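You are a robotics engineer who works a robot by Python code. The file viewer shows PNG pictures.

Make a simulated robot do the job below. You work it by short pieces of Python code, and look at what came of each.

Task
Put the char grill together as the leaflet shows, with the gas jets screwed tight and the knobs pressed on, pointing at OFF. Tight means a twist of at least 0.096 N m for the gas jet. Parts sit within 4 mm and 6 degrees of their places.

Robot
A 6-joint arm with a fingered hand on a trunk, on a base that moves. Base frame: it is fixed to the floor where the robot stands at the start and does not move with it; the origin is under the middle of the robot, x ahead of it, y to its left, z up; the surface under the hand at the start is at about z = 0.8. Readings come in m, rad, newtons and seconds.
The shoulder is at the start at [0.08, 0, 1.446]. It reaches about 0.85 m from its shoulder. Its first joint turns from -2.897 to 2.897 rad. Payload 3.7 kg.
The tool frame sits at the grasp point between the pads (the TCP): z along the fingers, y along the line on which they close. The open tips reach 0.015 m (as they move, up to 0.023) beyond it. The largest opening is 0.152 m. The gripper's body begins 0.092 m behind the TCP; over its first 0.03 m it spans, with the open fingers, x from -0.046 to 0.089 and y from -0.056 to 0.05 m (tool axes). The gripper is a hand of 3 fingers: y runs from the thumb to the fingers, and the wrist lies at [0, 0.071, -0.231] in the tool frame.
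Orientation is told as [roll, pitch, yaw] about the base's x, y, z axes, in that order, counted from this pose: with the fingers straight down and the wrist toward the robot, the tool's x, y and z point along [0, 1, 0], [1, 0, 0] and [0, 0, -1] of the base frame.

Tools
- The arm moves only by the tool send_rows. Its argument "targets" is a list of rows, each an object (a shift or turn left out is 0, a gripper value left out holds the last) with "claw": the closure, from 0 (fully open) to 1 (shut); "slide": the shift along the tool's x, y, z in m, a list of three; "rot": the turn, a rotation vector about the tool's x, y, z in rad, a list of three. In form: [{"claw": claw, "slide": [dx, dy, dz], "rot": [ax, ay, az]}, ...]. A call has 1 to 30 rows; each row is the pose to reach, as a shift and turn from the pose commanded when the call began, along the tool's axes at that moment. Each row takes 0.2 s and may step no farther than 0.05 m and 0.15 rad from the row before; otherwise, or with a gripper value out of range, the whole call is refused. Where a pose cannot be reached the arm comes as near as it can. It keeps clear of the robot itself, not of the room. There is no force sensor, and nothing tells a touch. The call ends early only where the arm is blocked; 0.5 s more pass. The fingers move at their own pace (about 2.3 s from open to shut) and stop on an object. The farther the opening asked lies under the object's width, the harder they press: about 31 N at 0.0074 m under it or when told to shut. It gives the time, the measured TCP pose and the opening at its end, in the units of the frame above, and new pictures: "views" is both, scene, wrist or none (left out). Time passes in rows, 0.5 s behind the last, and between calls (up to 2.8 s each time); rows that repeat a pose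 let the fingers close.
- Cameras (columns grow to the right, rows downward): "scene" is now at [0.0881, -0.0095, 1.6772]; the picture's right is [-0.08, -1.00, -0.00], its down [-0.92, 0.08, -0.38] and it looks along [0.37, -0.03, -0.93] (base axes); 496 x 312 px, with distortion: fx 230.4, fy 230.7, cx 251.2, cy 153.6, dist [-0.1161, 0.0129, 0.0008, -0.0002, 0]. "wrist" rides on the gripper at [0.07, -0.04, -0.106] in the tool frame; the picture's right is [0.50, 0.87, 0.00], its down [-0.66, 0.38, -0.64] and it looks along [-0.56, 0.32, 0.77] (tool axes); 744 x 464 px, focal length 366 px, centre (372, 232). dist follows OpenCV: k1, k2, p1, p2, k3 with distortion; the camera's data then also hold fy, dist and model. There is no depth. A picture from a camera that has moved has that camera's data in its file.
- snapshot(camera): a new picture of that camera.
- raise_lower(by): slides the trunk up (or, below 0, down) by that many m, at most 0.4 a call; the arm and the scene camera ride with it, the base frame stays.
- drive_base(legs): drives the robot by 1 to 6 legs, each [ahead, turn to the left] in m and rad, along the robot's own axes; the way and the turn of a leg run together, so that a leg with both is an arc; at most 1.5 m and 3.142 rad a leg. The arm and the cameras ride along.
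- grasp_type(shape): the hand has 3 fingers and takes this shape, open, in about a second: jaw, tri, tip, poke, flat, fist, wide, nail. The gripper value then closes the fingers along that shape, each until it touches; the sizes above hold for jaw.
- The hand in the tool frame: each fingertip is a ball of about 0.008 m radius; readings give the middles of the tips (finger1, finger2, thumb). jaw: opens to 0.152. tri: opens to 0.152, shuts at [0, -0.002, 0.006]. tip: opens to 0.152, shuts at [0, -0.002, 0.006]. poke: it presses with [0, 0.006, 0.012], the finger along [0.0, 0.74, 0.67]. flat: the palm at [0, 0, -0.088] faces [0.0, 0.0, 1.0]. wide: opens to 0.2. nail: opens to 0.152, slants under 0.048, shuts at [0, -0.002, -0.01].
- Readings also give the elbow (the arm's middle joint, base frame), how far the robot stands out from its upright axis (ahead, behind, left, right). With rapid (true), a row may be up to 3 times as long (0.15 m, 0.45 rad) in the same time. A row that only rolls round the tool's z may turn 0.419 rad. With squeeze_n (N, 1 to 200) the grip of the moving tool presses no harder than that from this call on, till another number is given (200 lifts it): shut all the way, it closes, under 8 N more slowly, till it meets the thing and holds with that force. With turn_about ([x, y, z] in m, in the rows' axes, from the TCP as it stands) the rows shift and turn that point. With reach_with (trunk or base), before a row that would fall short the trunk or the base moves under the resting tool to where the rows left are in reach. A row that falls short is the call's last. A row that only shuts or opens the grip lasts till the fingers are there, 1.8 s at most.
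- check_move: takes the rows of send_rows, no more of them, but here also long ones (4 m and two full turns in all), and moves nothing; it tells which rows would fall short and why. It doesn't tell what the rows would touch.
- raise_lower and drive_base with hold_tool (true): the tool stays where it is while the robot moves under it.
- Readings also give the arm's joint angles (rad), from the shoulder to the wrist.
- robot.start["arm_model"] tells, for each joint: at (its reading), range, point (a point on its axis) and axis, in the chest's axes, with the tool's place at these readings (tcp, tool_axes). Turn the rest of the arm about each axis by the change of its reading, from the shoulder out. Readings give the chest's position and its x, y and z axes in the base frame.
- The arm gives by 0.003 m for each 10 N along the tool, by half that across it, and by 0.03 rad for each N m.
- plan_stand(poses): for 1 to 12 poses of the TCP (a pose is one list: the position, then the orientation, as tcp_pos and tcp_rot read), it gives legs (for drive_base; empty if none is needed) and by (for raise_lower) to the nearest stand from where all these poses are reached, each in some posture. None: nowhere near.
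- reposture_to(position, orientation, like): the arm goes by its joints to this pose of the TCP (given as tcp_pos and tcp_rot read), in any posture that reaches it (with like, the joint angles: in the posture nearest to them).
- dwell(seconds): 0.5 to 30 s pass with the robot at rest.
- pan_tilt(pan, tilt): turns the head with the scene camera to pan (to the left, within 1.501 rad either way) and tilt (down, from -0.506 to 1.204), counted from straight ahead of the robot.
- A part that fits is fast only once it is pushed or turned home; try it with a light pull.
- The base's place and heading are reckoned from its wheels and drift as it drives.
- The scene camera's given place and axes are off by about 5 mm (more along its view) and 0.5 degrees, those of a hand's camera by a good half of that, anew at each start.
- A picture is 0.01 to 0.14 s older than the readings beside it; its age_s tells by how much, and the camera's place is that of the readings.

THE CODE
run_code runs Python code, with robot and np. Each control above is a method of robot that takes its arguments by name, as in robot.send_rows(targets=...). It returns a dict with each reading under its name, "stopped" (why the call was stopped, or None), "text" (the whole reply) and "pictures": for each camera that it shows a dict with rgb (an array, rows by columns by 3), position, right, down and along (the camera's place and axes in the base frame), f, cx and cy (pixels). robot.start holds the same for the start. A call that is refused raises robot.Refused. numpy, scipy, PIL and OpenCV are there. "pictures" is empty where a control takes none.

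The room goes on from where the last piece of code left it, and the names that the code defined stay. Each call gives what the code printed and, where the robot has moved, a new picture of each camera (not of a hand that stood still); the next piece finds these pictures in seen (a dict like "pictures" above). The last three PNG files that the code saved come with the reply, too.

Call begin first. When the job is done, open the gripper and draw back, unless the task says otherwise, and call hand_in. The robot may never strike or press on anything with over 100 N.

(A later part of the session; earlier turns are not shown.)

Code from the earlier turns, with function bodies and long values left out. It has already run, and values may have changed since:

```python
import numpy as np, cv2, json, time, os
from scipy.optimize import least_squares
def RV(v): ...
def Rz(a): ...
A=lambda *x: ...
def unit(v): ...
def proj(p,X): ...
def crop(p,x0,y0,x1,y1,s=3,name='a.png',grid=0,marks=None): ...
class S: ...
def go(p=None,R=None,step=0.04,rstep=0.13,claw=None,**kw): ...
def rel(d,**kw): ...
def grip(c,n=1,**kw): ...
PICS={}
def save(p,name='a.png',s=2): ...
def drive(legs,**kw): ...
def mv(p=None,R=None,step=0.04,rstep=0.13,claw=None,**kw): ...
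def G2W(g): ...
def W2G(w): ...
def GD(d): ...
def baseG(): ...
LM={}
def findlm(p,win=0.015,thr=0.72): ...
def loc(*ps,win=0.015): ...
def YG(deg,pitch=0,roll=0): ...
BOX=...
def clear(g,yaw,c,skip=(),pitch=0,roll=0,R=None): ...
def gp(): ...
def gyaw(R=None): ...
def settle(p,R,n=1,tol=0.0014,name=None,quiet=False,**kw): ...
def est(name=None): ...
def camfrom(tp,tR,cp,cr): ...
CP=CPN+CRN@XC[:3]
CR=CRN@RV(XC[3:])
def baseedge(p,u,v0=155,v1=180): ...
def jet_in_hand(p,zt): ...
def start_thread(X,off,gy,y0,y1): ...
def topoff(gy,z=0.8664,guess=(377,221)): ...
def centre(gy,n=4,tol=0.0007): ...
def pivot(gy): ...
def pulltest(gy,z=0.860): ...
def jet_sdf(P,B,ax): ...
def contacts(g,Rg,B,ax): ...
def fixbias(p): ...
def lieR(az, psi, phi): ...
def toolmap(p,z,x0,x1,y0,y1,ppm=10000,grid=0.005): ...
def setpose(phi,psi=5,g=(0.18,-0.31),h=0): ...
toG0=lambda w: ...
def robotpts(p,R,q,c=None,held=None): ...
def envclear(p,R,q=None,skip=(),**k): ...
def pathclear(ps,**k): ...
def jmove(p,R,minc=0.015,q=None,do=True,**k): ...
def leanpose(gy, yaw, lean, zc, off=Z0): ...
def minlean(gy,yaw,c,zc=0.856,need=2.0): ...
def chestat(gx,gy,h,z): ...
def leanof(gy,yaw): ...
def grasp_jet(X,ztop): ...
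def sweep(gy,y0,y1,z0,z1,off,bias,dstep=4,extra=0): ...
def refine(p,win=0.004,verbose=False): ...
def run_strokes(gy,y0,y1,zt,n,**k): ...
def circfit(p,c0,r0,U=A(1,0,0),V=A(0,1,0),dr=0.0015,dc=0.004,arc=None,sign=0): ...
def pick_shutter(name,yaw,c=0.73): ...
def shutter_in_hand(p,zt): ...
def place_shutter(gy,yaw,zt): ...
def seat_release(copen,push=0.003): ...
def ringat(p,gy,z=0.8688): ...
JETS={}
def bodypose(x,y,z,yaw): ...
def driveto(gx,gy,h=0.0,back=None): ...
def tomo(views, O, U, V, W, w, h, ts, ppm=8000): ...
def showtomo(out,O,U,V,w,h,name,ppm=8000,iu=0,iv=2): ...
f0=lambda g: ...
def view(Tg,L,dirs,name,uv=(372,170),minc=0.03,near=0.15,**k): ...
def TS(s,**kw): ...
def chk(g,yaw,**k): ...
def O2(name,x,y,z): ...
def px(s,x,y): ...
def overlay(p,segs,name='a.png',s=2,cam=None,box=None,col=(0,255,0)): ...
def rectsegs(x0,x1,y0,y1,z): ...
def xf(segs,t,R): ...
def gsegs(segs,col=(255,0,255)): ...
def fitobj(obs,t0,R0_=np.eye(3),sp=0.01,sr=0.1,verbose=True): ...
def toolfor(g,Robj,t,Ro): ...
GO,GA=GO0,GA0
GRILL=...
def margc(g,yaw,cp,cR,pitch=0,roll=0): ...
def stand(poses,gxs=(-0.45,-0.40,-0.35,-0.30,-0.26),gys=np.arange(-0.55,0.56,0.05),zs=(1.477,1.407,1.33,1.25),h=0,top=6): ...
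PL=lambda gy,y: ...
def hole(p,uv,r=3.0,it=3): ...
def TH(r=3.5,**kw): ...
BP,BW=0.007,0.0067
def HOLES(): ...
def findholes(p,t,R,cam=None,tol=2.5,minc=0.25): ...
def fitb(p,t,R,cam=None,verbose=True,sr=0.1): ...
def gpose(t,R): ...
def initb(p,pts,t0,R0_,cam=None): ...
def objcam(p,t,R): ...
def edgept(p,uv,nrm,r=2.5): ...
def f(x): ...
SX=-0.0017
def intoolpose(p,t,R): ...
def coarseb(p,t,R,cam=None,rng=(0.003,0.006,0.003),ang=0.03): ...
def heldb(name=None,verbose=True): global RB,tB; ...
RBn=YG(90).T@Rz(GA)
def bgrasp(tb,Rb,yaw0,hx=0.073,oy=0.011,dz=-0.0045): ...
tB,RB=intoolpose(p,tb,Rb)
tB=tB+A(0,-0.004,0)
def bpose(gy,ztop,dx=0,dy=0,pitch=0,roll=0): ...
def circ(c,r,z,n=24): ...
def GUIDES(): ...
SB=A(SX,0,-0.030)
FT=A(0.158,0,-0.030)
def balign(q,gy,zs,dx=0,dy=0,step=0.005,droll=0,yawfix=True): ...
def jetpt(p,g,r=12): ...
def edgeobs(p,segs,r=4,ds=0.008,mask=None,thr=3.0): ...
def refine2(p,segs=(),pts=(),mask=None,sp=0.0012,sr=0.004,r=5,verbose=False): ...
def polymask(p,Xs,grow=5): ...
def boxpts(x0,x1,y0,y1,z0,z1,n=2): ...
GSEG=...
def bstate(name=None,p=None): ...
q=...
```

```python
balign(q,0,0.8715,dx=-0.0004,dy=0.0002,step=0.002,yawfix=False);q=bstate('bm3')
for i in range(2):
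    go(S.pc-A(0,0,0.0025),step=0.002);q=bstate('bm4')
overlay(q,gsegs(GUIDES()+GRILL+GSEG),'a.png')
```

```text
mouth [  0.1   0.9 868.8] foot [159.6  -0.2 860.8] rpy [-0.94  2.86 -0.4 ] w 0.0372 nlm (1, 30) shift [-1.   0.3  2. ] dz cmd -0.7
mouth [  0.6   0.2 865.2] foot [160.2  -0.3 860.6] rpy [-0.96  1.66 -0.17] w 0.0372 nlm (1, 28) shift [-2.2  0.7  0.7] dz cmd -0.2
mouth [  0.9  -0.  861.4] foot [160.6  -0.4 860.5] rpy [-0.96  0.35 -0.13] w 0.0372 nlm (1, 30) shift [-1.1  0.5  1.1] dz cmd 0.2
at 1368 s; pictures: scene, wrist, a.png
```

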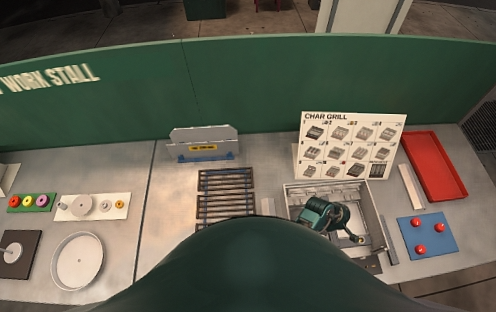

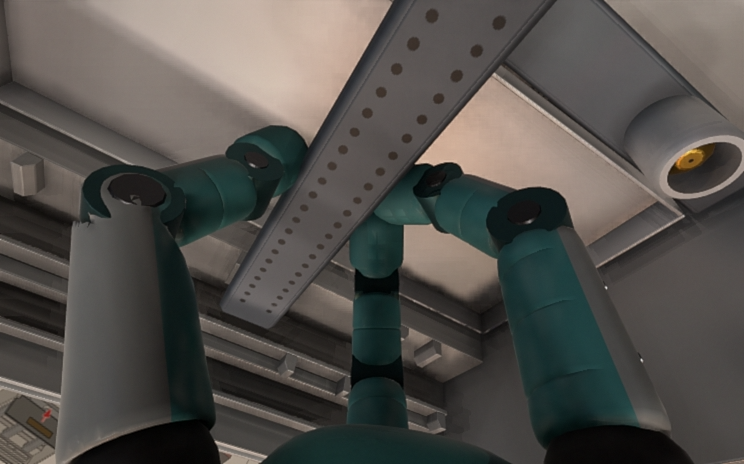

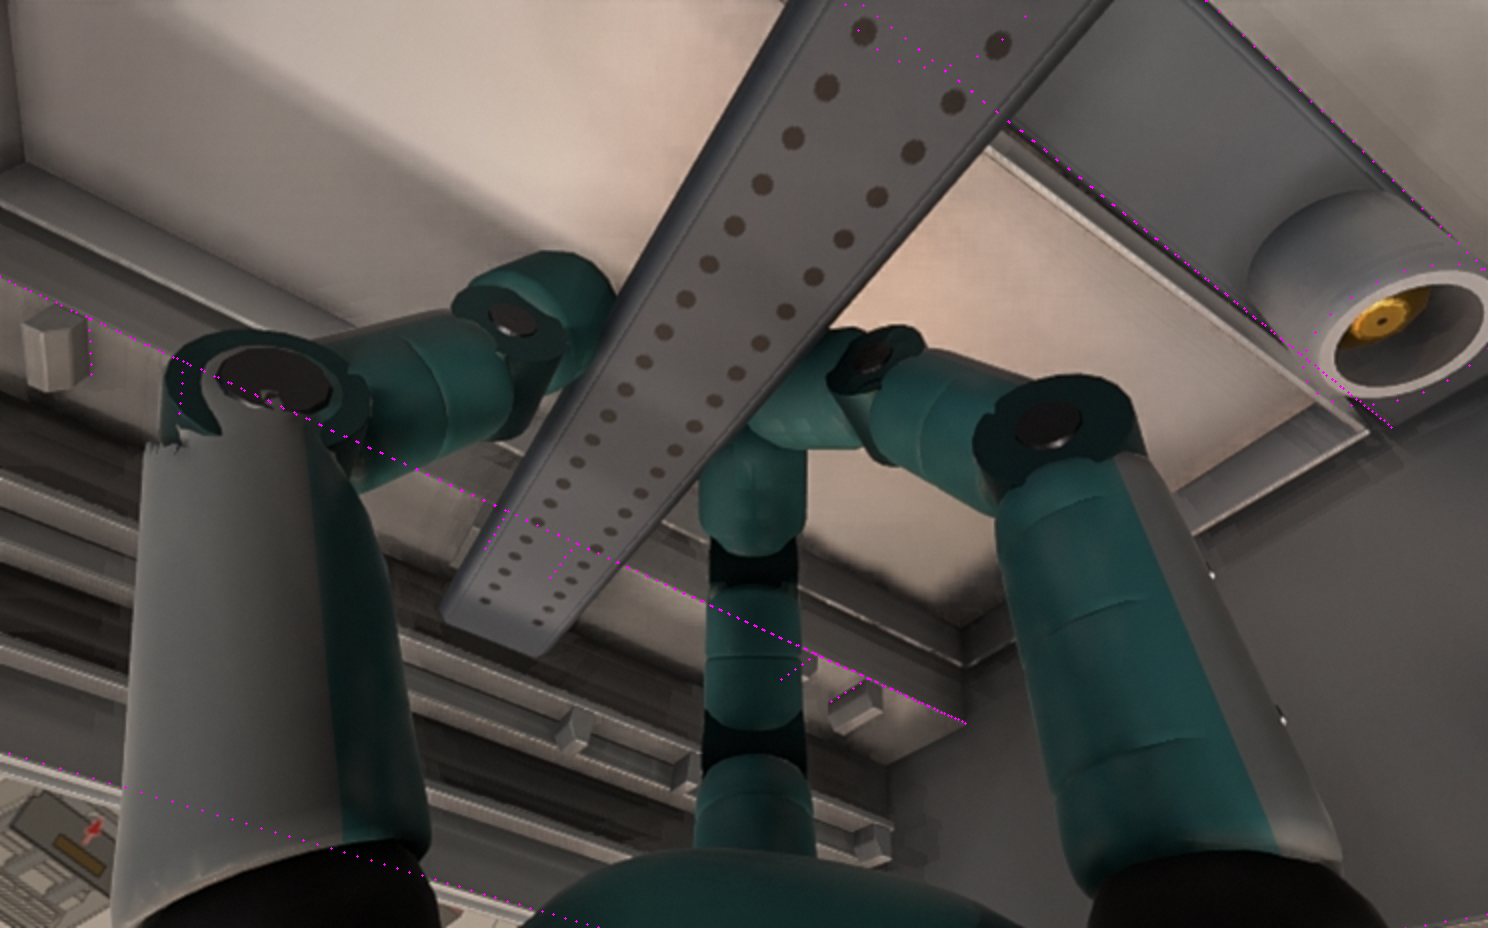

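```python
go(S.pc-A(0,0,0.0025),step=0.002);q=bstate('bm5')
grip(0.58,2);print(S.tips*1000)
q=bstate('bm6')
tw,Rw=q['tw'],q['Rw']
go(S.pc+A(0,0,0.05),step=0.02)
mv(G2W([0.04,0.03,0.97]),YG(90));grip(0.2)
p=est('bv');q=refine2(p,GSEG,mask=polymask(p,tw+boxpts(-0.019,0.165,-0.018,0.018,-0.03,0,8)@Rw.T),verbose=True)
t,R=coarseb(q,tw,Rw);t,R,o=fitb(q,t,R);print(gpose(t+R@A(SX,0,0),R));overlay(q,gsegs(GUIDES()+GRILL+GSEG),'a.png')
```

```text
mouth [  1.1  -0.  859.1] foot [160.8  -0.3 860.2] rpy [-0.89 -0.41 -0.1 ] w 0.0374 nlm (1, 30) shift [-0.8  0.4  2.1] dz cmd 1.1
[[ 35.4  20.7   5.8]
 [-33.7  20.    6.5]
 [ -0.8 -41.    6.5]]
mouth [  1.2   0.2 859. ] foot [160.9  -0.3 860.1] rpy [-0.31 -0.38 -0.15] w 0.0632 nlm (1, 31) shift [-1.1  0.5  1. ] dz cmd -0.9
refine2 (1, 47) [-1.3  0.5  0.7] [ 0.02 -0.24  0.18]
holes 44 rms 0.14
(array([  0.9,   0.7, 889.9]), array([-0.44, -0.47, -0.05]))
at 1375 s; pictures: scene, wrist, a.png
```

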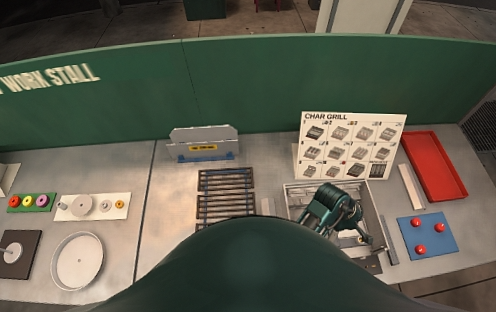

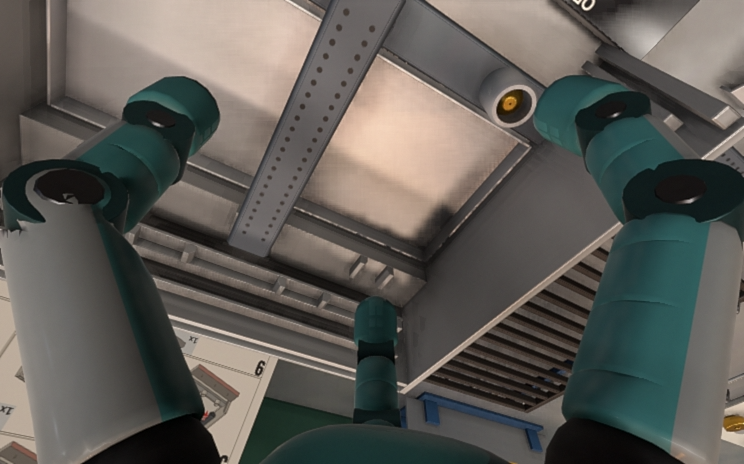

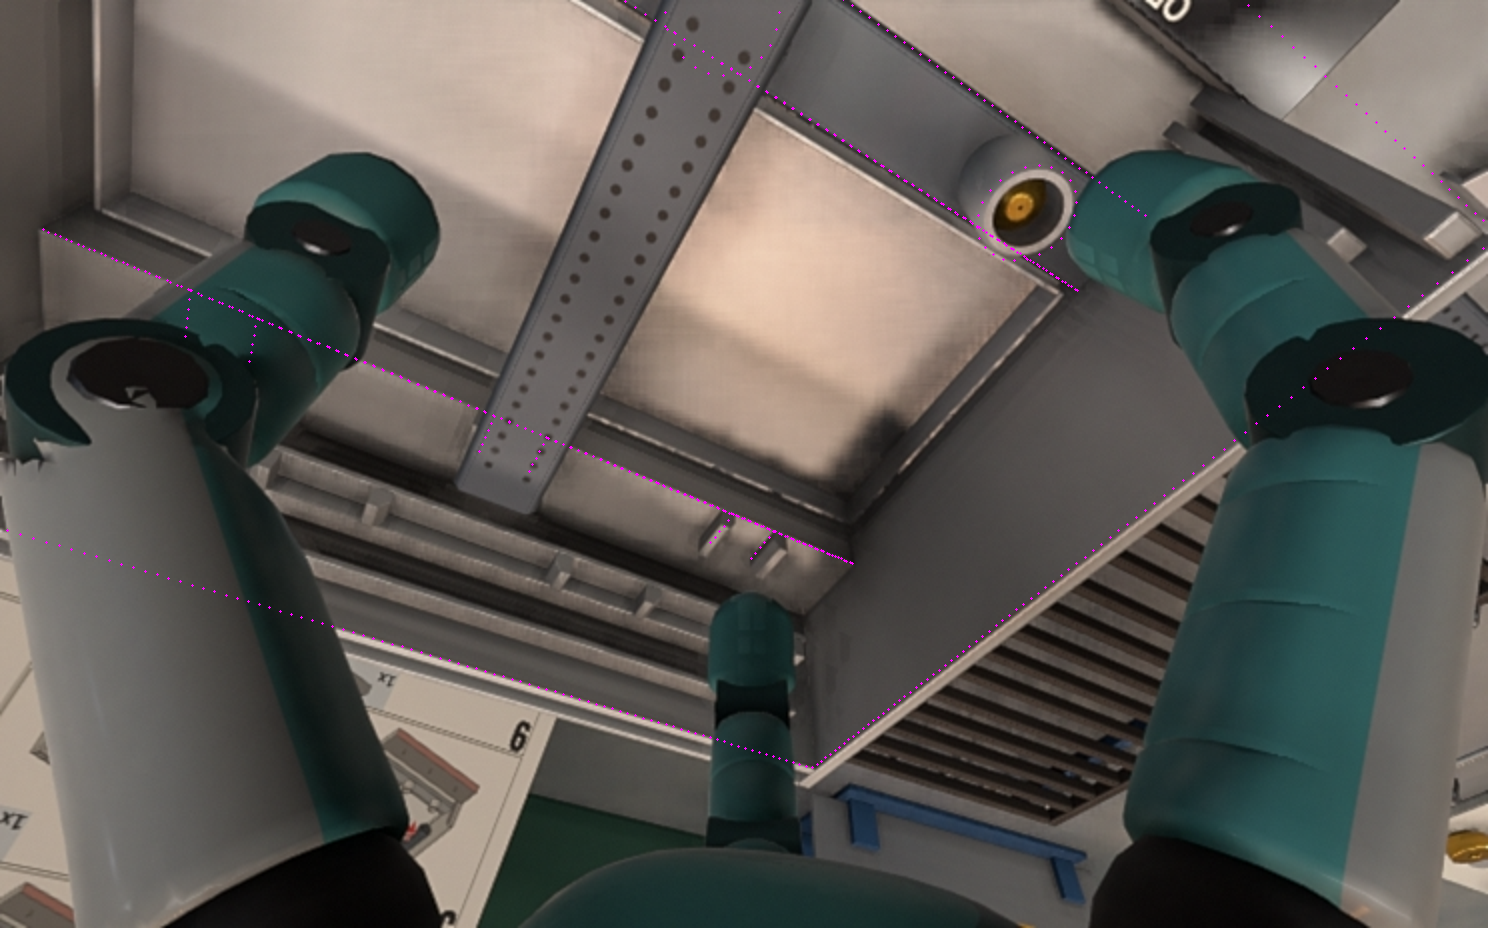

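```python
BOX['bM']=([-0.017,-0.014,0.869],[0.166,0.014,0.890]);JETS.pop('M',None)
mv(G2W([0.06,0.12,1.03]),YG(100))
print(stand([((-0.05,0.358,0.825),178),((-0.05,0.358,0.90),178),((0.0,0.3,0.99),140)]+PL(-0.084,90),gxs=(-0.45,-0.42,-0.40),zs=(1.477,),gys=np.arange(0.0,0.4,0.025)))
r=drive([[-0.19,0]]);print(baseG())
```

```text
[(0.35, -0.4, 0.23, 1.477), (0.34, -0.42, 0.2, 1.477), (0.32, -0.4, 0.2, 1.477), (0.32, -0.45, 0.12, 1.477), (0.31, -0.42, 0.18, 1.477), (0.3, -0.45, 0.1, 1.477)]
base [-0.0707  0.1075  0.124 ] None
[-0.4253  0.3164 -0.0622]
at 1378 s; pictures: scene, wrist
```

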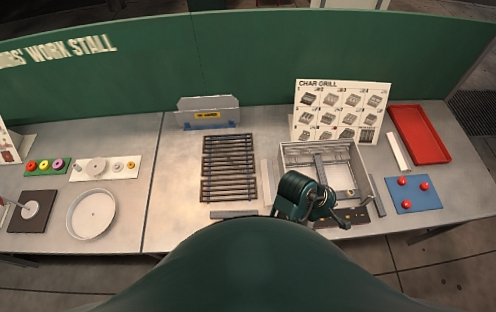

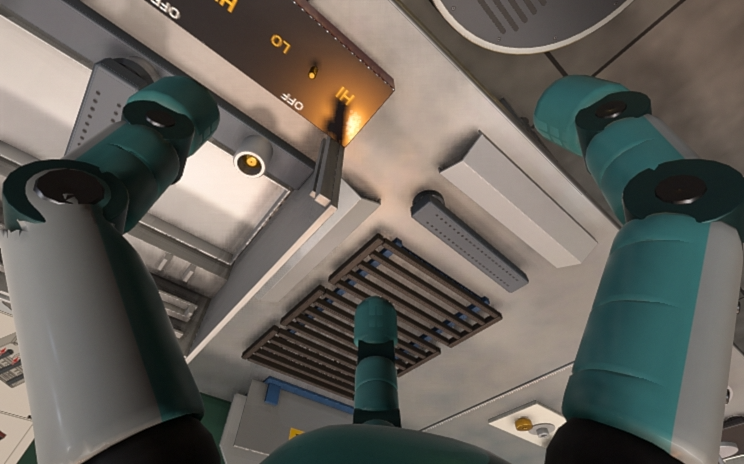

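```python
driveto(-0.42,0.20,0.0)
print(gp(),gyaw())
mv(G2W([-0.03,-0.04,1.0]),YG(105))
p=est('l1');save(p,'a.png');loc(p,win=0.025);print(baseG())
```

```text
base [-0.071   0.1076 -1.371 ] None
base [-0.0531 -0.0098 -1.373 ] None
base [-0.0484 -0.0058  0.236 ] None
baseG [-0.4244  0.2009  0.0498]
[-105.9   51.6 1030.9] 106.4444468050506
G shift mm [-5.06 -2.71] deg -0.14 n 5 rms px 0.12
G shift mm [0. 0.] deg 0.0 n 5 rms px 0.12
[-0.4194  0.2016  0.0503]
at 1389 s; pictures: scene, wrist, a.png
```

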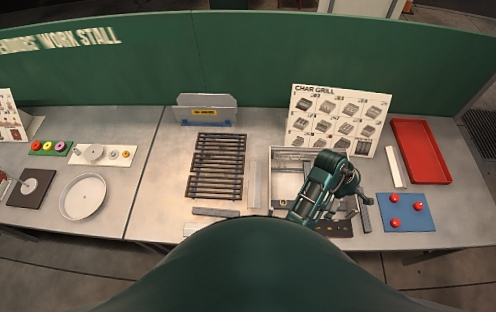

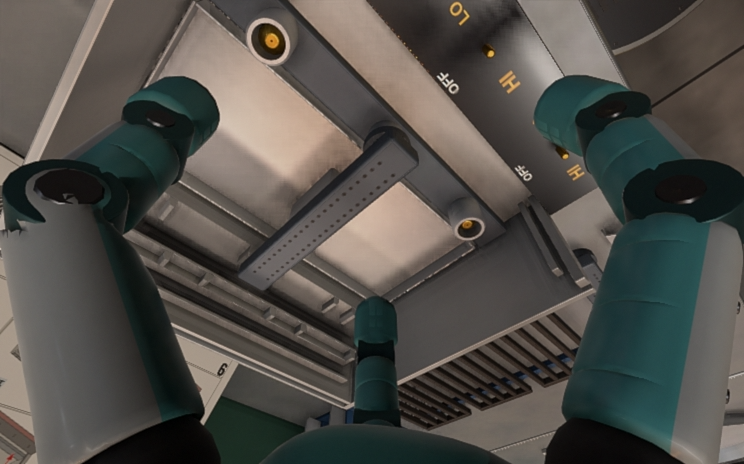

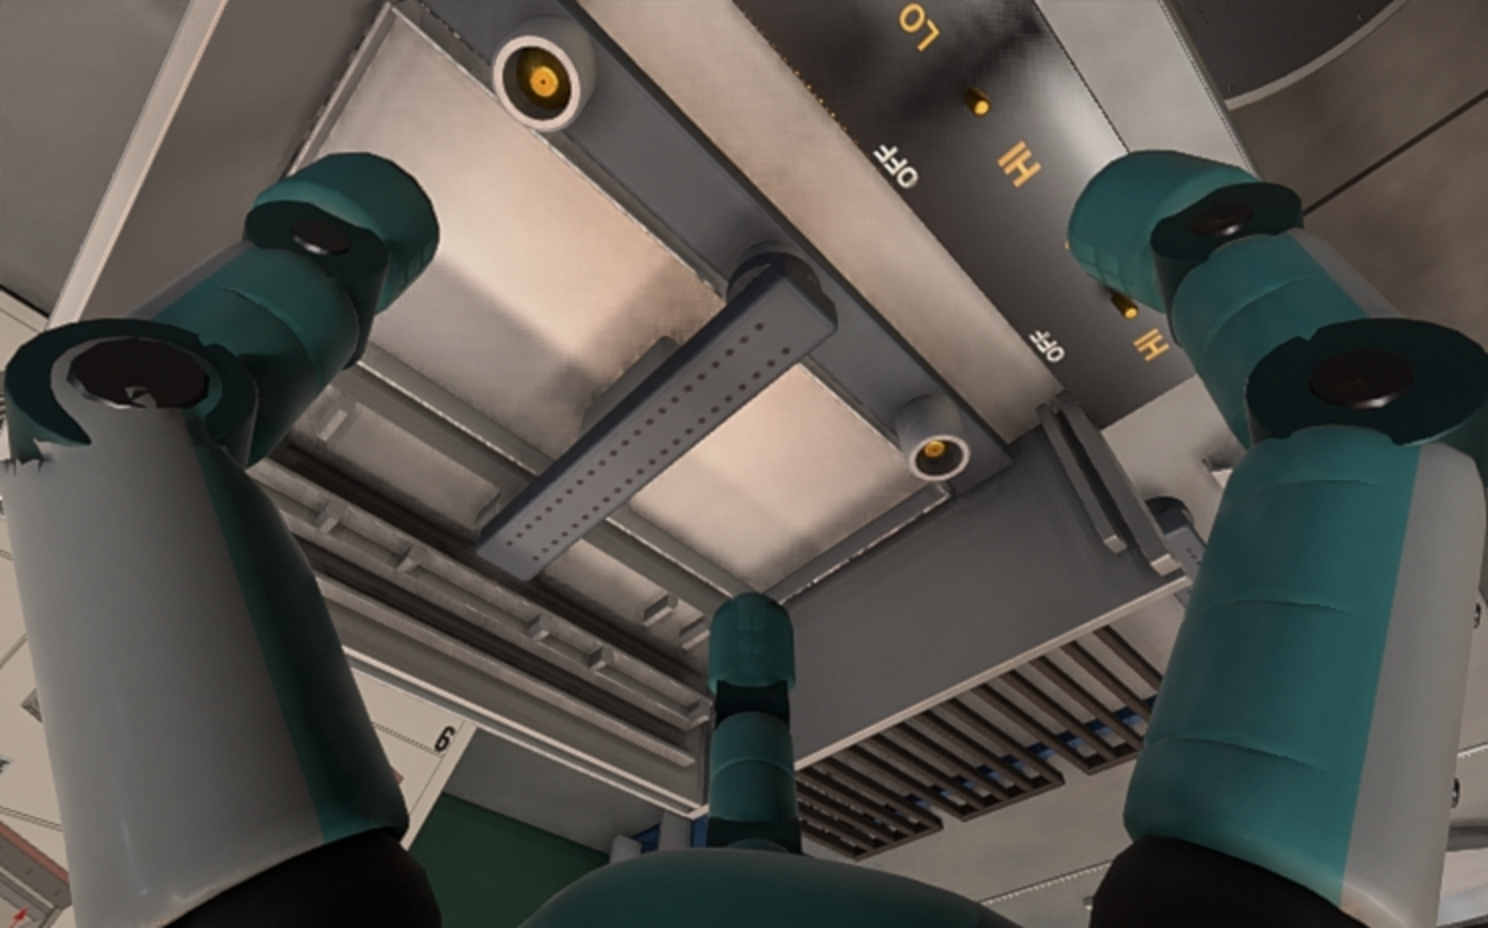

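```python
mv(G2W([-0.02,0.15,1.01]),YG(130));grip(0.55)
mv(G2W([-0.03,0.33,0.97]),YG(165))
mv(G2W([-0.0467,0.345,0.89]),YG(177.6))
p=est('b2_2');t,R=coarseb(p,G2W([-0.0387,0.285,0.8311]),Rz(GA+np.radians(87.6)),rng=(0.0034,0.006,0.003));tb,Rb,o=fitb(p,t,R);print(gpose(tb,Rb))
def showb(p,t,R,name='a.png'): overlay(p,xf([([0,-BW,0],[0,BW,0]),([21*BP,-BW,0],[21*BP,BW,0])]+rectsegs(-0.0183,0.1635,-0.014,0.014,0),t,R),name)
showb(p,tb,Rb)
```

```text
holes 43 rms 0.13
(array([-38.5, 287.1, 831.6]), array([-0.69, -0.13, 87.51]))
at 1395 s; pictures: scene, wrist, a.png
```

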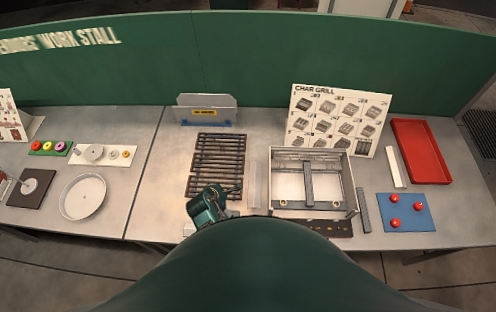

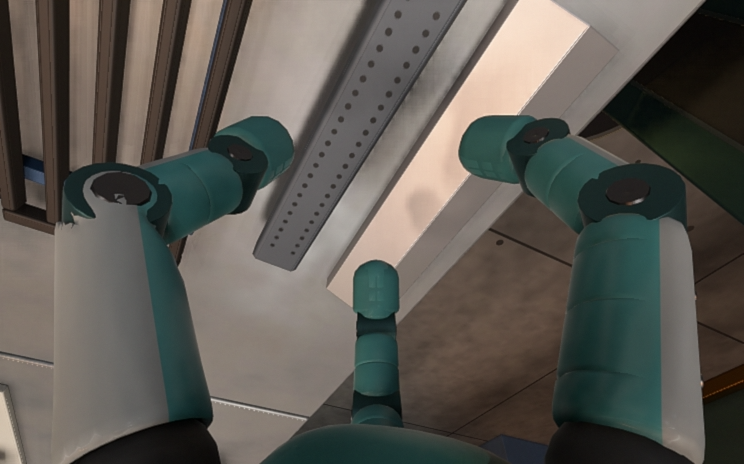

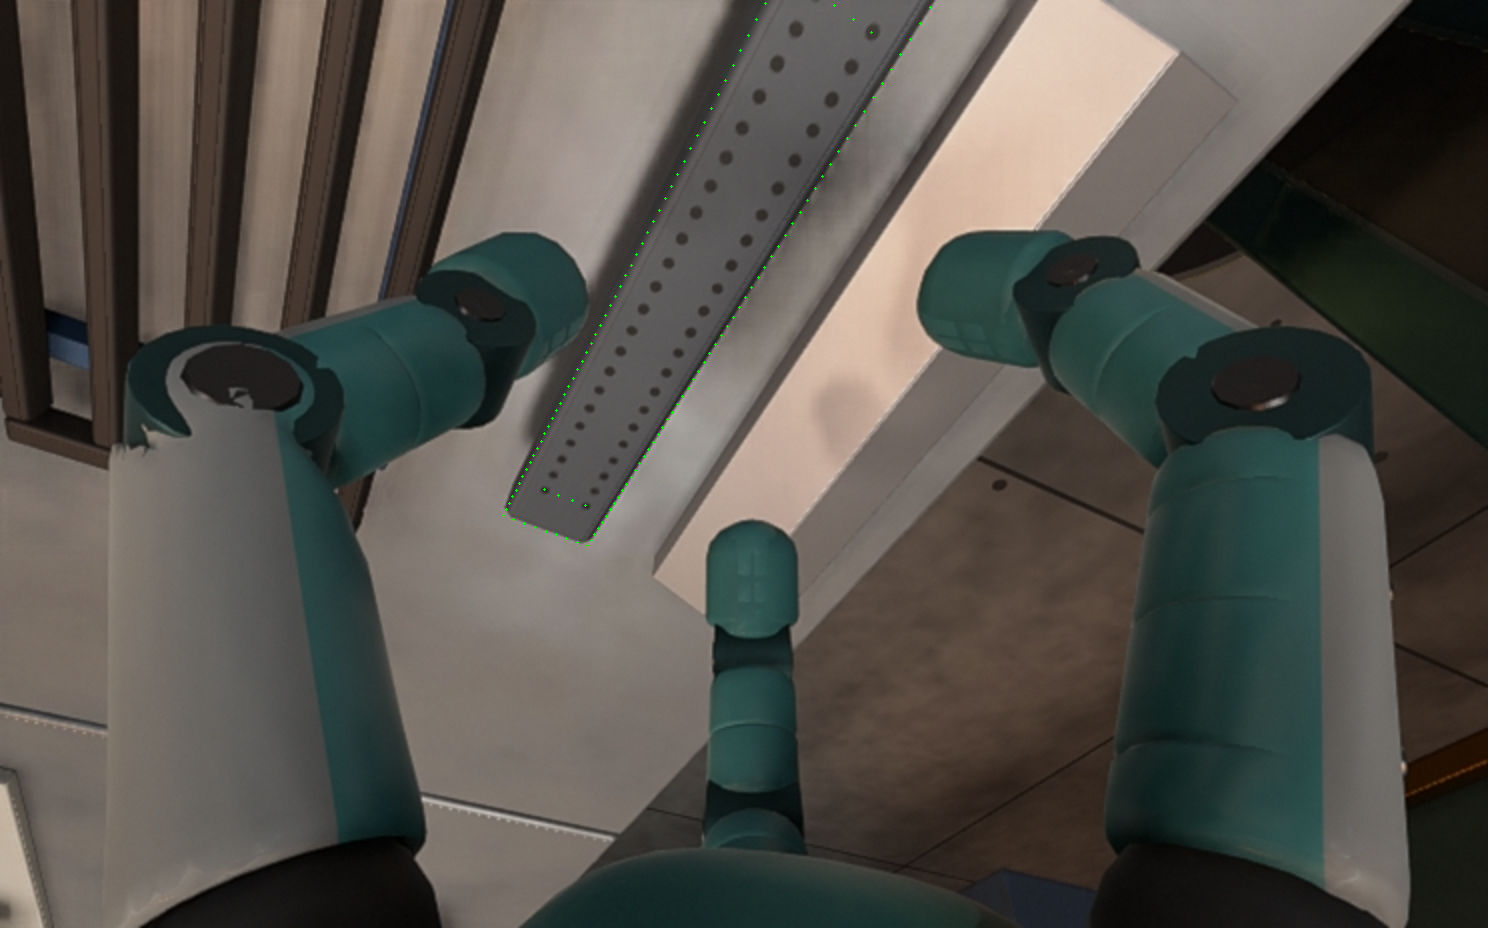

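```python
print(O2('b2_2',1012,0,0.8005),O2('b2_2',654,556,0.8005))
crop(PICS['b2_0'],520,0,640,140,6,'a.png',grid=20);crop(PICS['b2_1'],470,120,600,230,6,'b.png',grid=20)
for z in (0.806,0.81,0.814): print(z,O2('b2_2',1037,0,z),O2('b2_2',654,575,z),O2('b2_2',1238,100,z))
for z in (0.82,0.825,0.83): print(z,O2('b2_2',1177,52,z),O2('b2_2',790,532,z))
```

```text
[-76.6 269.6 800.5] [-77.3 478.2 800.5]
0.806 [-79.6 267.2 806. ] [-79.6 482.5 806. ] [-136.5  260.4  806. ]
0.81 [-78.1 267.3 810. ] [-78.1 478.1 810. ] [-133.8  260.7  810. ]
0.814 [-76.6 267.5 814. ] [-76.7 473.7 814. ] [-131.2  261.   814. ]
0.82 [-107.5  261.   820. ] [-107.   425.5  820. ]
0.825 [-104.7  261.4  825. ] [-104.2  421.2  825. ]
0.83 [-101.9  261.8  830. ] [-101.4  416.9  830. ]
at 1395 s; pictures: a.png, b.png
```

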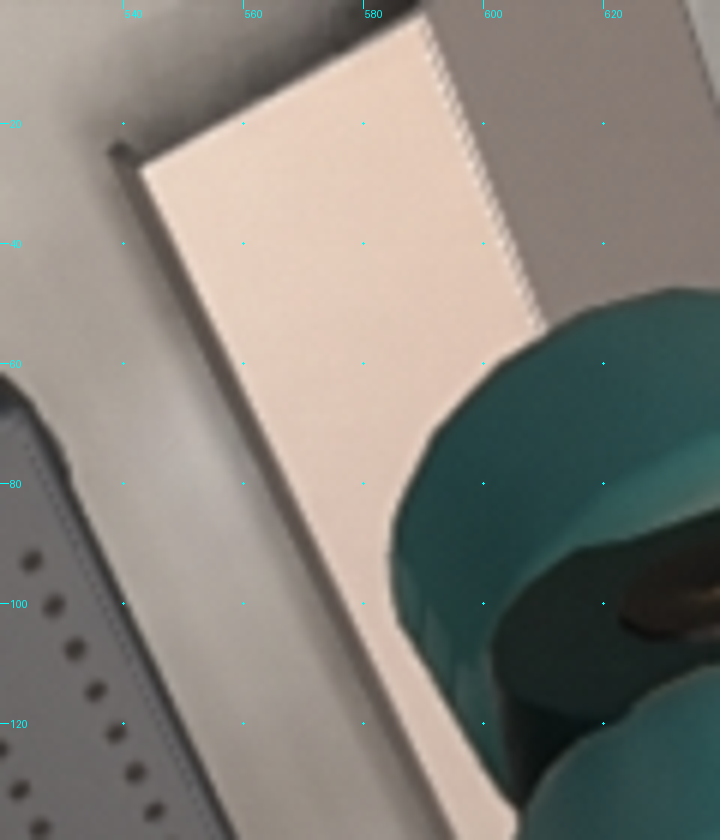

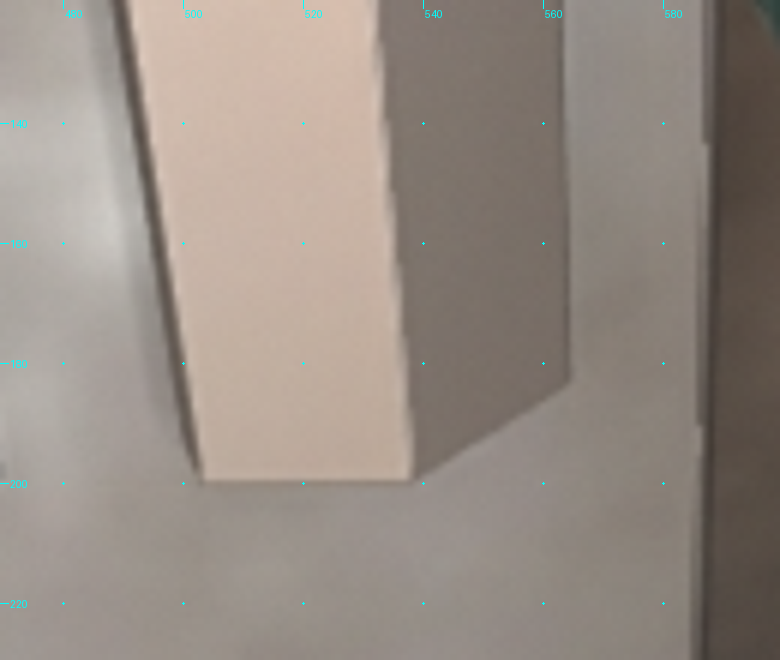

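```python
def bpick(yaw0,hx=0.073):
    global tb,Rb,tB,RB,RBn
    P,R=bgrasp(tb,Rb,yaw0,hx=hx,dz=-0.0055);RBn=YG(yaw0).T@Rz(GA)
    mv(P+A(0,0,0.03),R);p=settle(P,R,step=0.012)
    t,R_=coarseb(p,tb,Rb);tb,Rb,o=fitb(p,t,R_);tB,RB=intoolpose(p,tb,Rb);print(tB*1000)
    grip(1.0,3,squeeze_n=200);print(S.w,S.tips*1000)
    tB=tB+A(0,-0.006,0);p=heldb()
    rel([0,0,0.015],step=0.004);p=heldb()
    rel([0,0,0.015],step=0.005);p=heldb();print(S.tips*1000)
    showb(p,p['tp']+p['tR']@tB,p['tR']@RB)
bpick(90)
```

```text
settle 1 err mm [ 0.8  0.1 -0.3] rot [-0.001  0.003  0.001]
holes 41 rms 0.18
[ 73.1223 -10.64    -4.5298]
0.0357 [[ 19.9  10.8   5.1]
 [-16.9   9.6   6.8]
 [  0.5 -33.    6.8]]
few holes 0
holes 41 tool t [ 73.7 -11.1  -4.4] [ 0.72 -0.1   0.35] | socket top G [-38.  285.  830.3] [-0.54 -0.05 87.29] w 0.0357
holes 41 tool t [ 73.9 -18.1  -5.7] [-2.65  0.21 -0.1 ] | socket top G [-31.2 284.8 846.2] [ 2.89  0.23 87.66] w 0.0364
holes 41 tool t [ 73.9 -18.1  -5.7] [-2.66  0.24 -0.1 ] | socket top G [-29.5 284.4 861.7] [ 2.93  0.3  87.66] w 0.0364
[[  6.1   4.   -0.8]
 [ -5.9   2.9   0.5]
 [  0.4 -36.5   6.3]]
at 1401 s; pictures: scene, wrist, a.png
```

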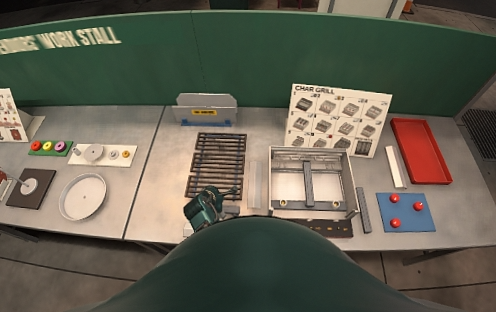

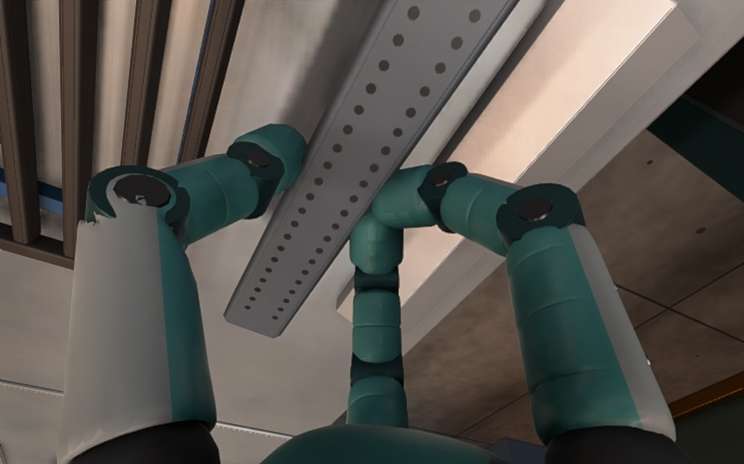

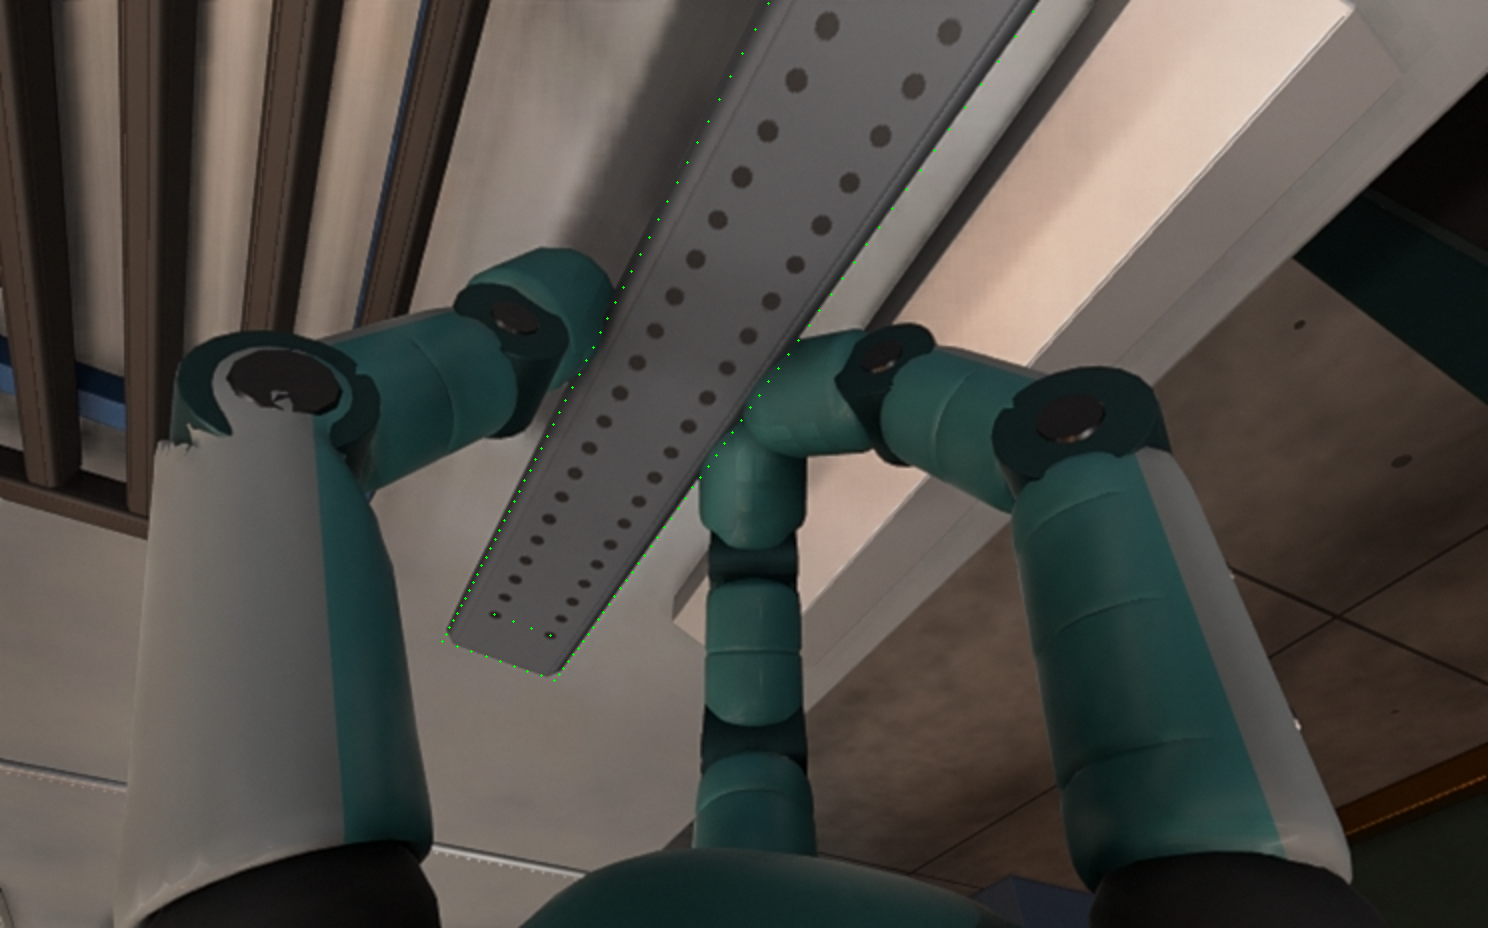

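```python
mv(G2W([-0.04,0.35,0.93]),YG(172),step=0.02)
mv(G2W([0.0,0.33,1.0]),YG(150),step=0.02,rstep=0.08)
mv(G2W([0.06,0.08,1.0]),YG(110),step=0.025,rstep=0.08)
p=heldb()
P,R=bpose(-0.101,0.975,roll=-1.5,pitch=1.5);mv(P,R,step=0.025,rstep=0.08)
JETS.clear();JETS.update({'L':0.101})
q=bstate('br0');overlay(q,gsegs(GUIDES()+GRILL+GSEG),'a.png')
P,R=bpose(-0.101,0.89,roll=-1.5,pitch=1.5)
print(W2G(P),[clear(W2G(P),90,c,R=R) for c in (0.62,0.58,0.55)])
```

```text
holes 41 tool t [ 73.8 -18.1  -5.9] [-2.55  0.42 -0.01] | socket top G [  -2.9   38.7 1002.2] [ 2.44  0.19 20.11] w 0.0365
mouth [  -0.3 -100.5  944.7] foot [ 159.3 -100.1  939.7] rpy [-1.22  1.79  0.12] w 0.0365 nlm (0, 37) shift [-2.2  0.1  0.8] dz cmd -0.5
[ 0.0756 -0.0833  0.8815] [(np.float64(4.1), 'wallR'), (np.float64(2.5), 'wallR'), (np.float64(1.4), 'wallR')]
at 1409 s; pictures: scene, wrist, a.png
```

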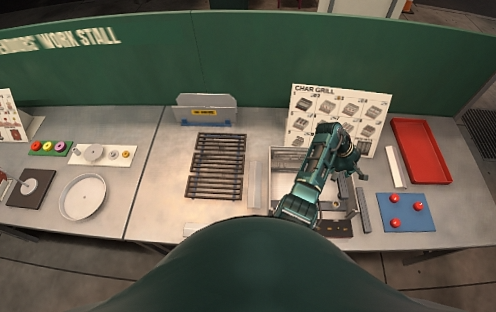

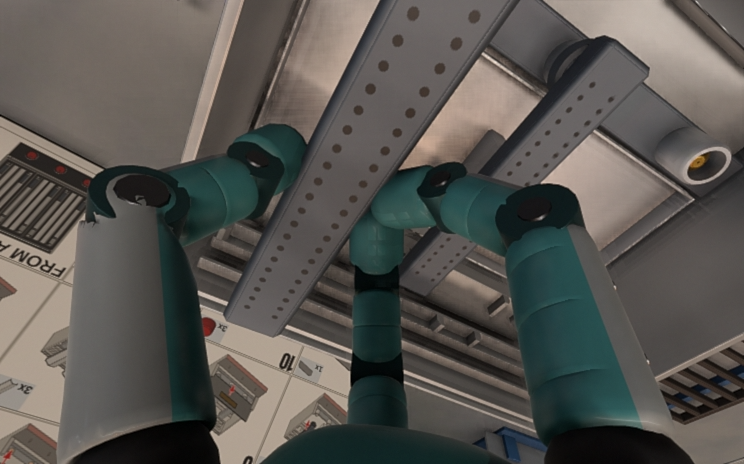

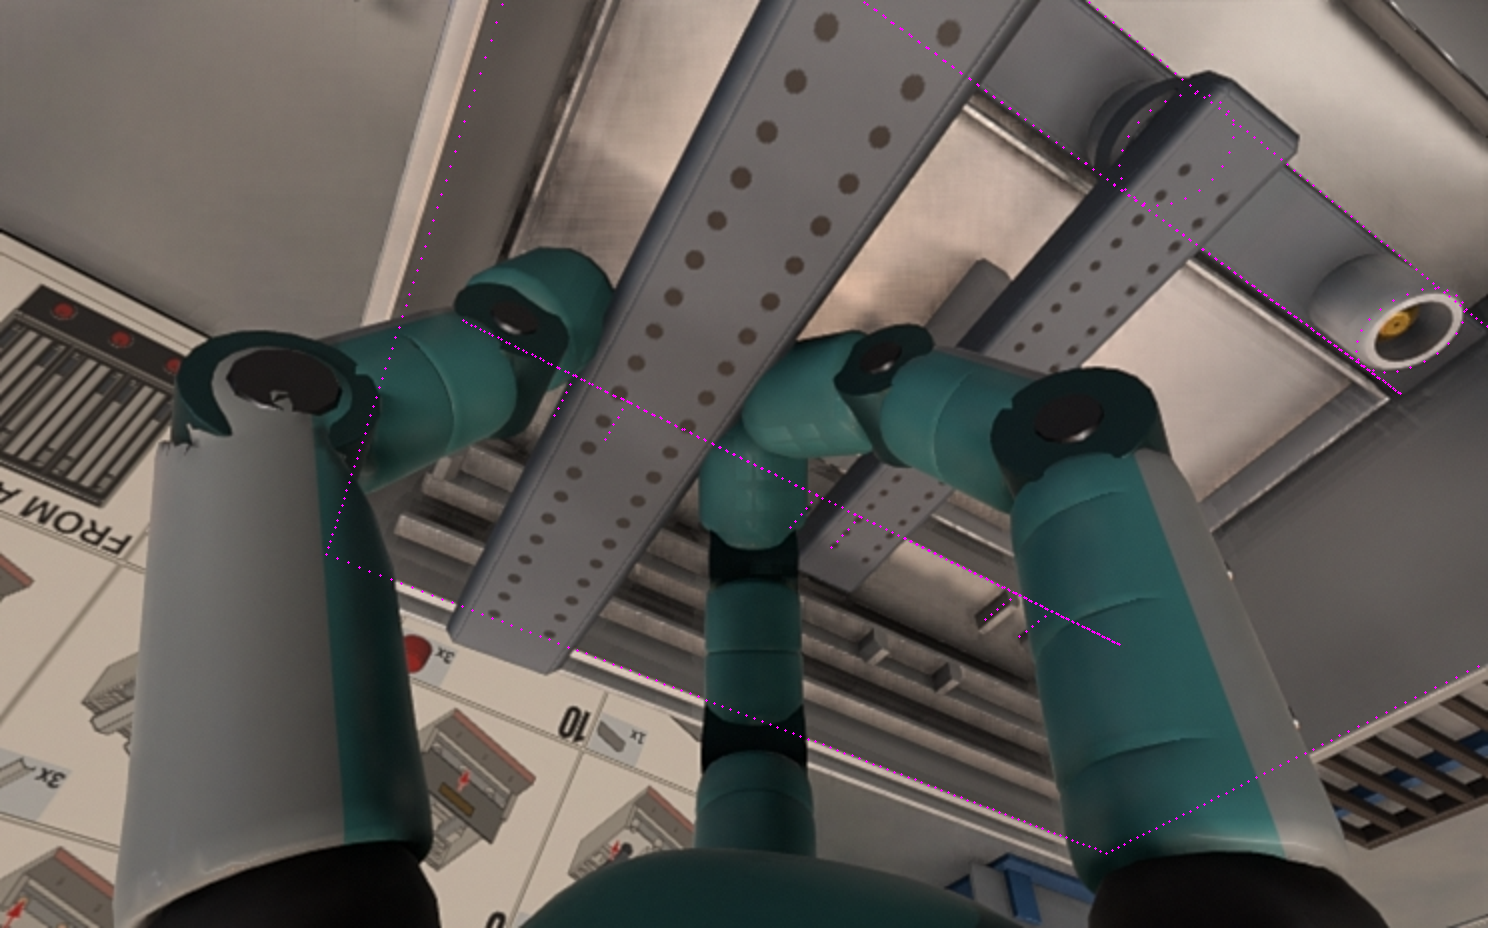

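```python
p=PICS['l1'];JETS.update({'R':-0.101})
lab=[(G2W(LM[k]),uv) for k,(uv,m) in findlm(p,0.004,0.8).items()]
q=refine2(p,GSEG,pts=lab,verbose=True)
t,R=coarseb(q,G2W([0.0025,0.0005,0.8895]),Rz(GA));t,R,o=fitb(q,t,R);print(gpose(t+R@A(SX,0,0),R))
FIXB={'M':(W2G(t),Rz(-GA)@R)}
JETS.pop('R')
def fixpts(p,mask=None):
    o=[]
    for n,(g,Rg) in FIXB.items():
        t,R=G2W(g),Rz(GA)@Rg
        H=findholes(p,t,R,tol=2.2)
        H=[(h,u) for h,u in H if mask is None or not mask[int(u[1]),int(u[0])]]
        if len(H)<6: continue
        e=np.array([u-proj(p,t+R@h) for h,u in H]);keep=np.linalg.norm(e-np.median(e,0),axis=1)<2.0
        H=[x for x,k in zip(H,keep) if k];o+=[(t+R@h,u) for h,u in H[::max(1,len(H)//5)]]
    return o
def bstate(name=None,p=None):
    if p is None: p=heldb(name,verbose=False)
    m=polymask(p,p['tp']+(tB+boxpts(-0.019,0.165,-0.018,0.018,-0.03,0,8)@RB.T)@p['tR'].T)
    m2=m.copy()
    for n,(g,Rg) in FIXB.items(): m2|=polymask(p,G2W(g)+boxpts(-0.019,0.165,-0.018,0.018,-0.03,0,8)@(Rz(GA)@Rg).T)
    q=refine2(p,GSEG,mask=m2)
    q=refine2(p,GSEG,mask=m2,pts=fixpts(q,m))
    Rw=q['tR']@RB;tw=q['tp']+q['tR']@tB;sb=W2G(tw+Rw@SB);ft=W2G(tw+Rw@FT)
    print('mouth',(sb*1000).round(1),'foot',(ft*1000).round(1),'rpy',gpose(tw,Rw)[1],'w',S.w,'nlm',q.get('nlm'),'shift',((W2G(q['tp'])-W2G(p['tp']))*1000).round(1),'dz cmd %.1f'%((q['tp'][2]-S.pc[2])*1000))
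    q['sb'],q['ft'],q['tw'],q['Rw']=sb,ft,tw,Rw;return q
q=bstate(p=PICS['br0'])
balign(q,-0.101,0.905,droll=-2.0,step=0.01);q=bstate('br1')
print([clear(W2G(q['tp'])-A(0,0,0.046),90,c,R=q['tR']) for c in (0.62,0.58)])
overlay(q,gsegs(GUIDES()+GRILL+GSEG),'a.png')
```

```text
refine2 (4, 71) [-1.4  0.1  0.4] [-0.05 -0.42 -0.05]
holes 44 rms 0.07
(array([  0.3,   0.7, 889.1]), array([-0.65, -0.81, -0.34]))
mouth [ -1.9 -99.2 943.2] foot [157.8 -98.9 939.7] rpy [-1.18  1.25  0.11] w 0.0365 nlm (6, 18) shift [-3.9  1.4  0. ] dz cmd -1.3
mouth [   0.8 -101.2  906.4] foot [ 160.4 -100.8  902.6] rpy [-3.46  1.37  0.15] w 0.0365 nlm (6, 17) shift [-2.8  1.7 -0. ] dz cmd 1.1
[(np.float64(7.3), 'wallR'), (np.float64(5.8), 'wallR')]
at 1411 s; pictures: scene, wrist, a.png
```

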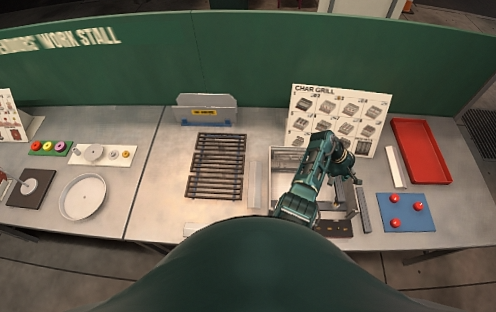

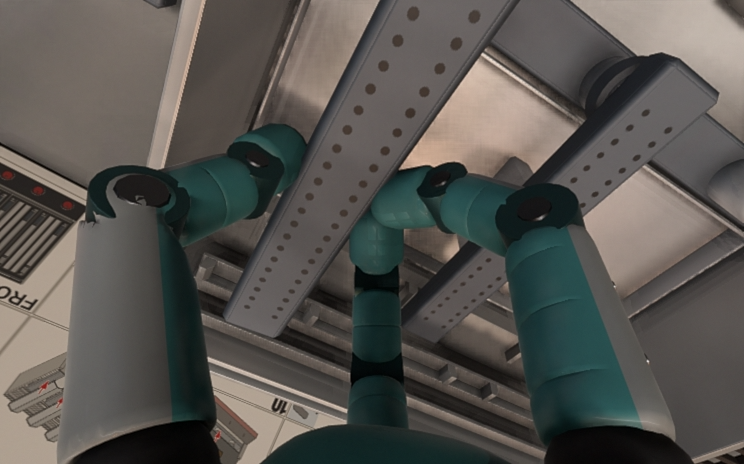

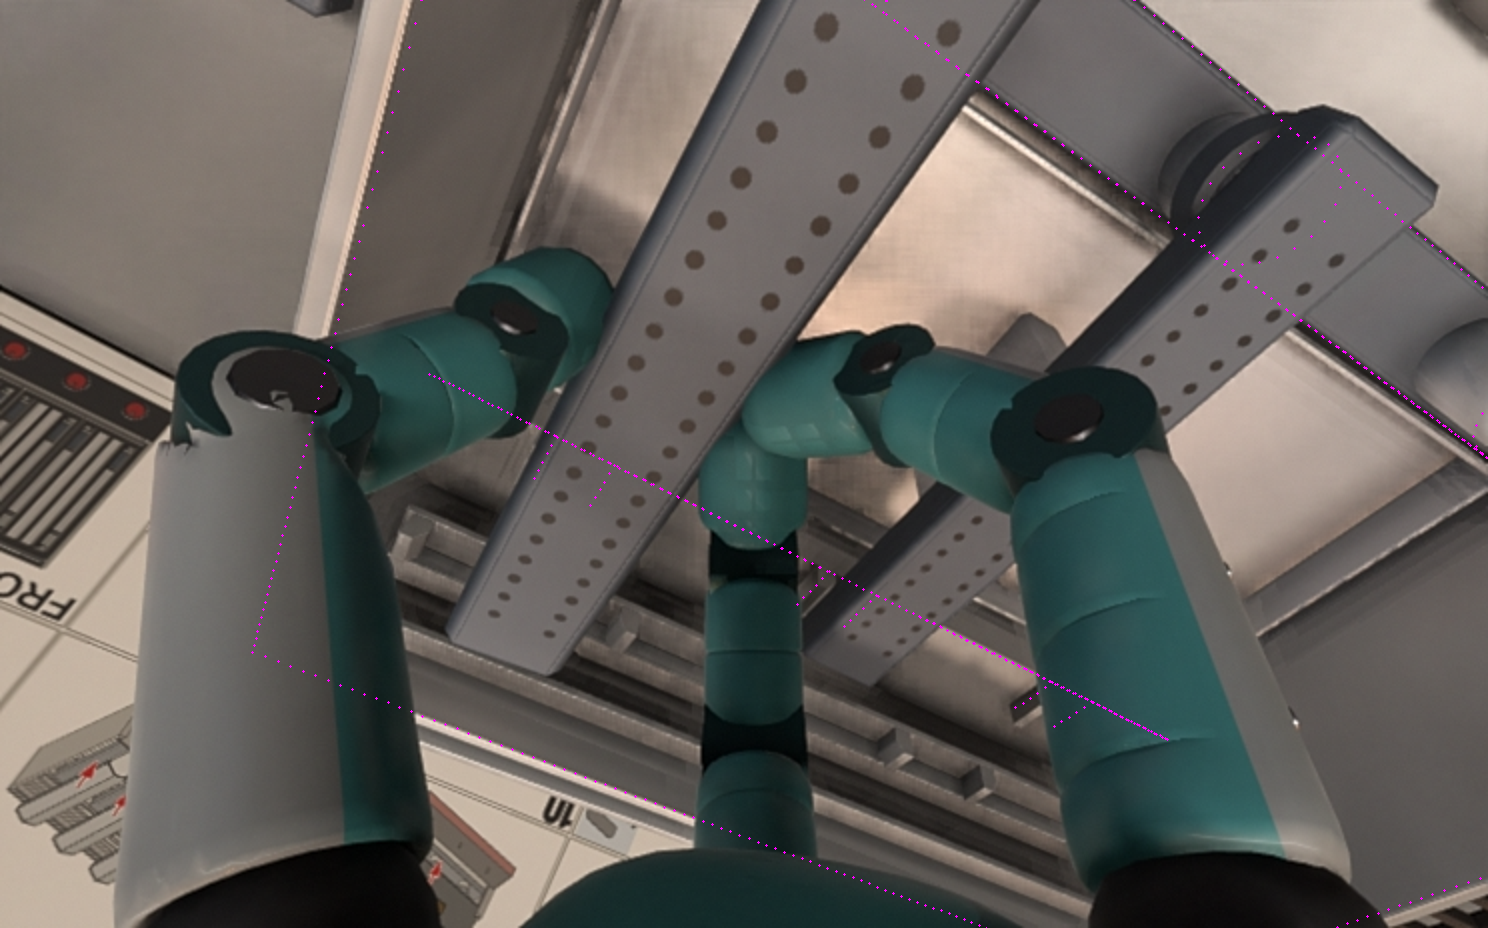

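```python
balign(q,-0.101,0.874,dy=-0.0002,step=0.008);q=bstate('br2')
if abs(q['sb'][0]-0.0003)>0.0009 or abs(q['sb'][1]+0.1012)>0.0009:
    balign(q,-0.101,0.8715,dy=-0.0002,step=0.003,yawfix=False);q=bstate('br2')
go(S.pc-A(0,0,q['sb'][2]-0.8665),step=0.002);q=bstate('br3')
overlay(q,gsegs(GUIDES()+GRILL+GSEG),'a.png')
```

```text
mouth [   0.5 -102.1  874.1] foot [ 160.2 -102.4  871. ] rpy [-3.5   1.11 -0.08] w 0.0365 nlm (6, 17) shift [-3.4  1.7  1.3] dz cmd 0.4
mouth [   0.  -101.   871.8] foot [ 159.7 -101.2  868.7] rpy [-3.46  1.13 -0.07] w 0.0365 nlm (6, 17) shift [-2.8  1.6  1.3] dz cmd 0.3
mouth [   1.8 -103.8  866.3] foot [ 161.4 -103.7  861.4] rpy [-3.47  1.78  0.04] w 0.0365 nlm (0, 10) shift [-0.3  0.   0.2] dz cmd -0.8
at 1414 s; pictures: scene, wrist, a.png
```

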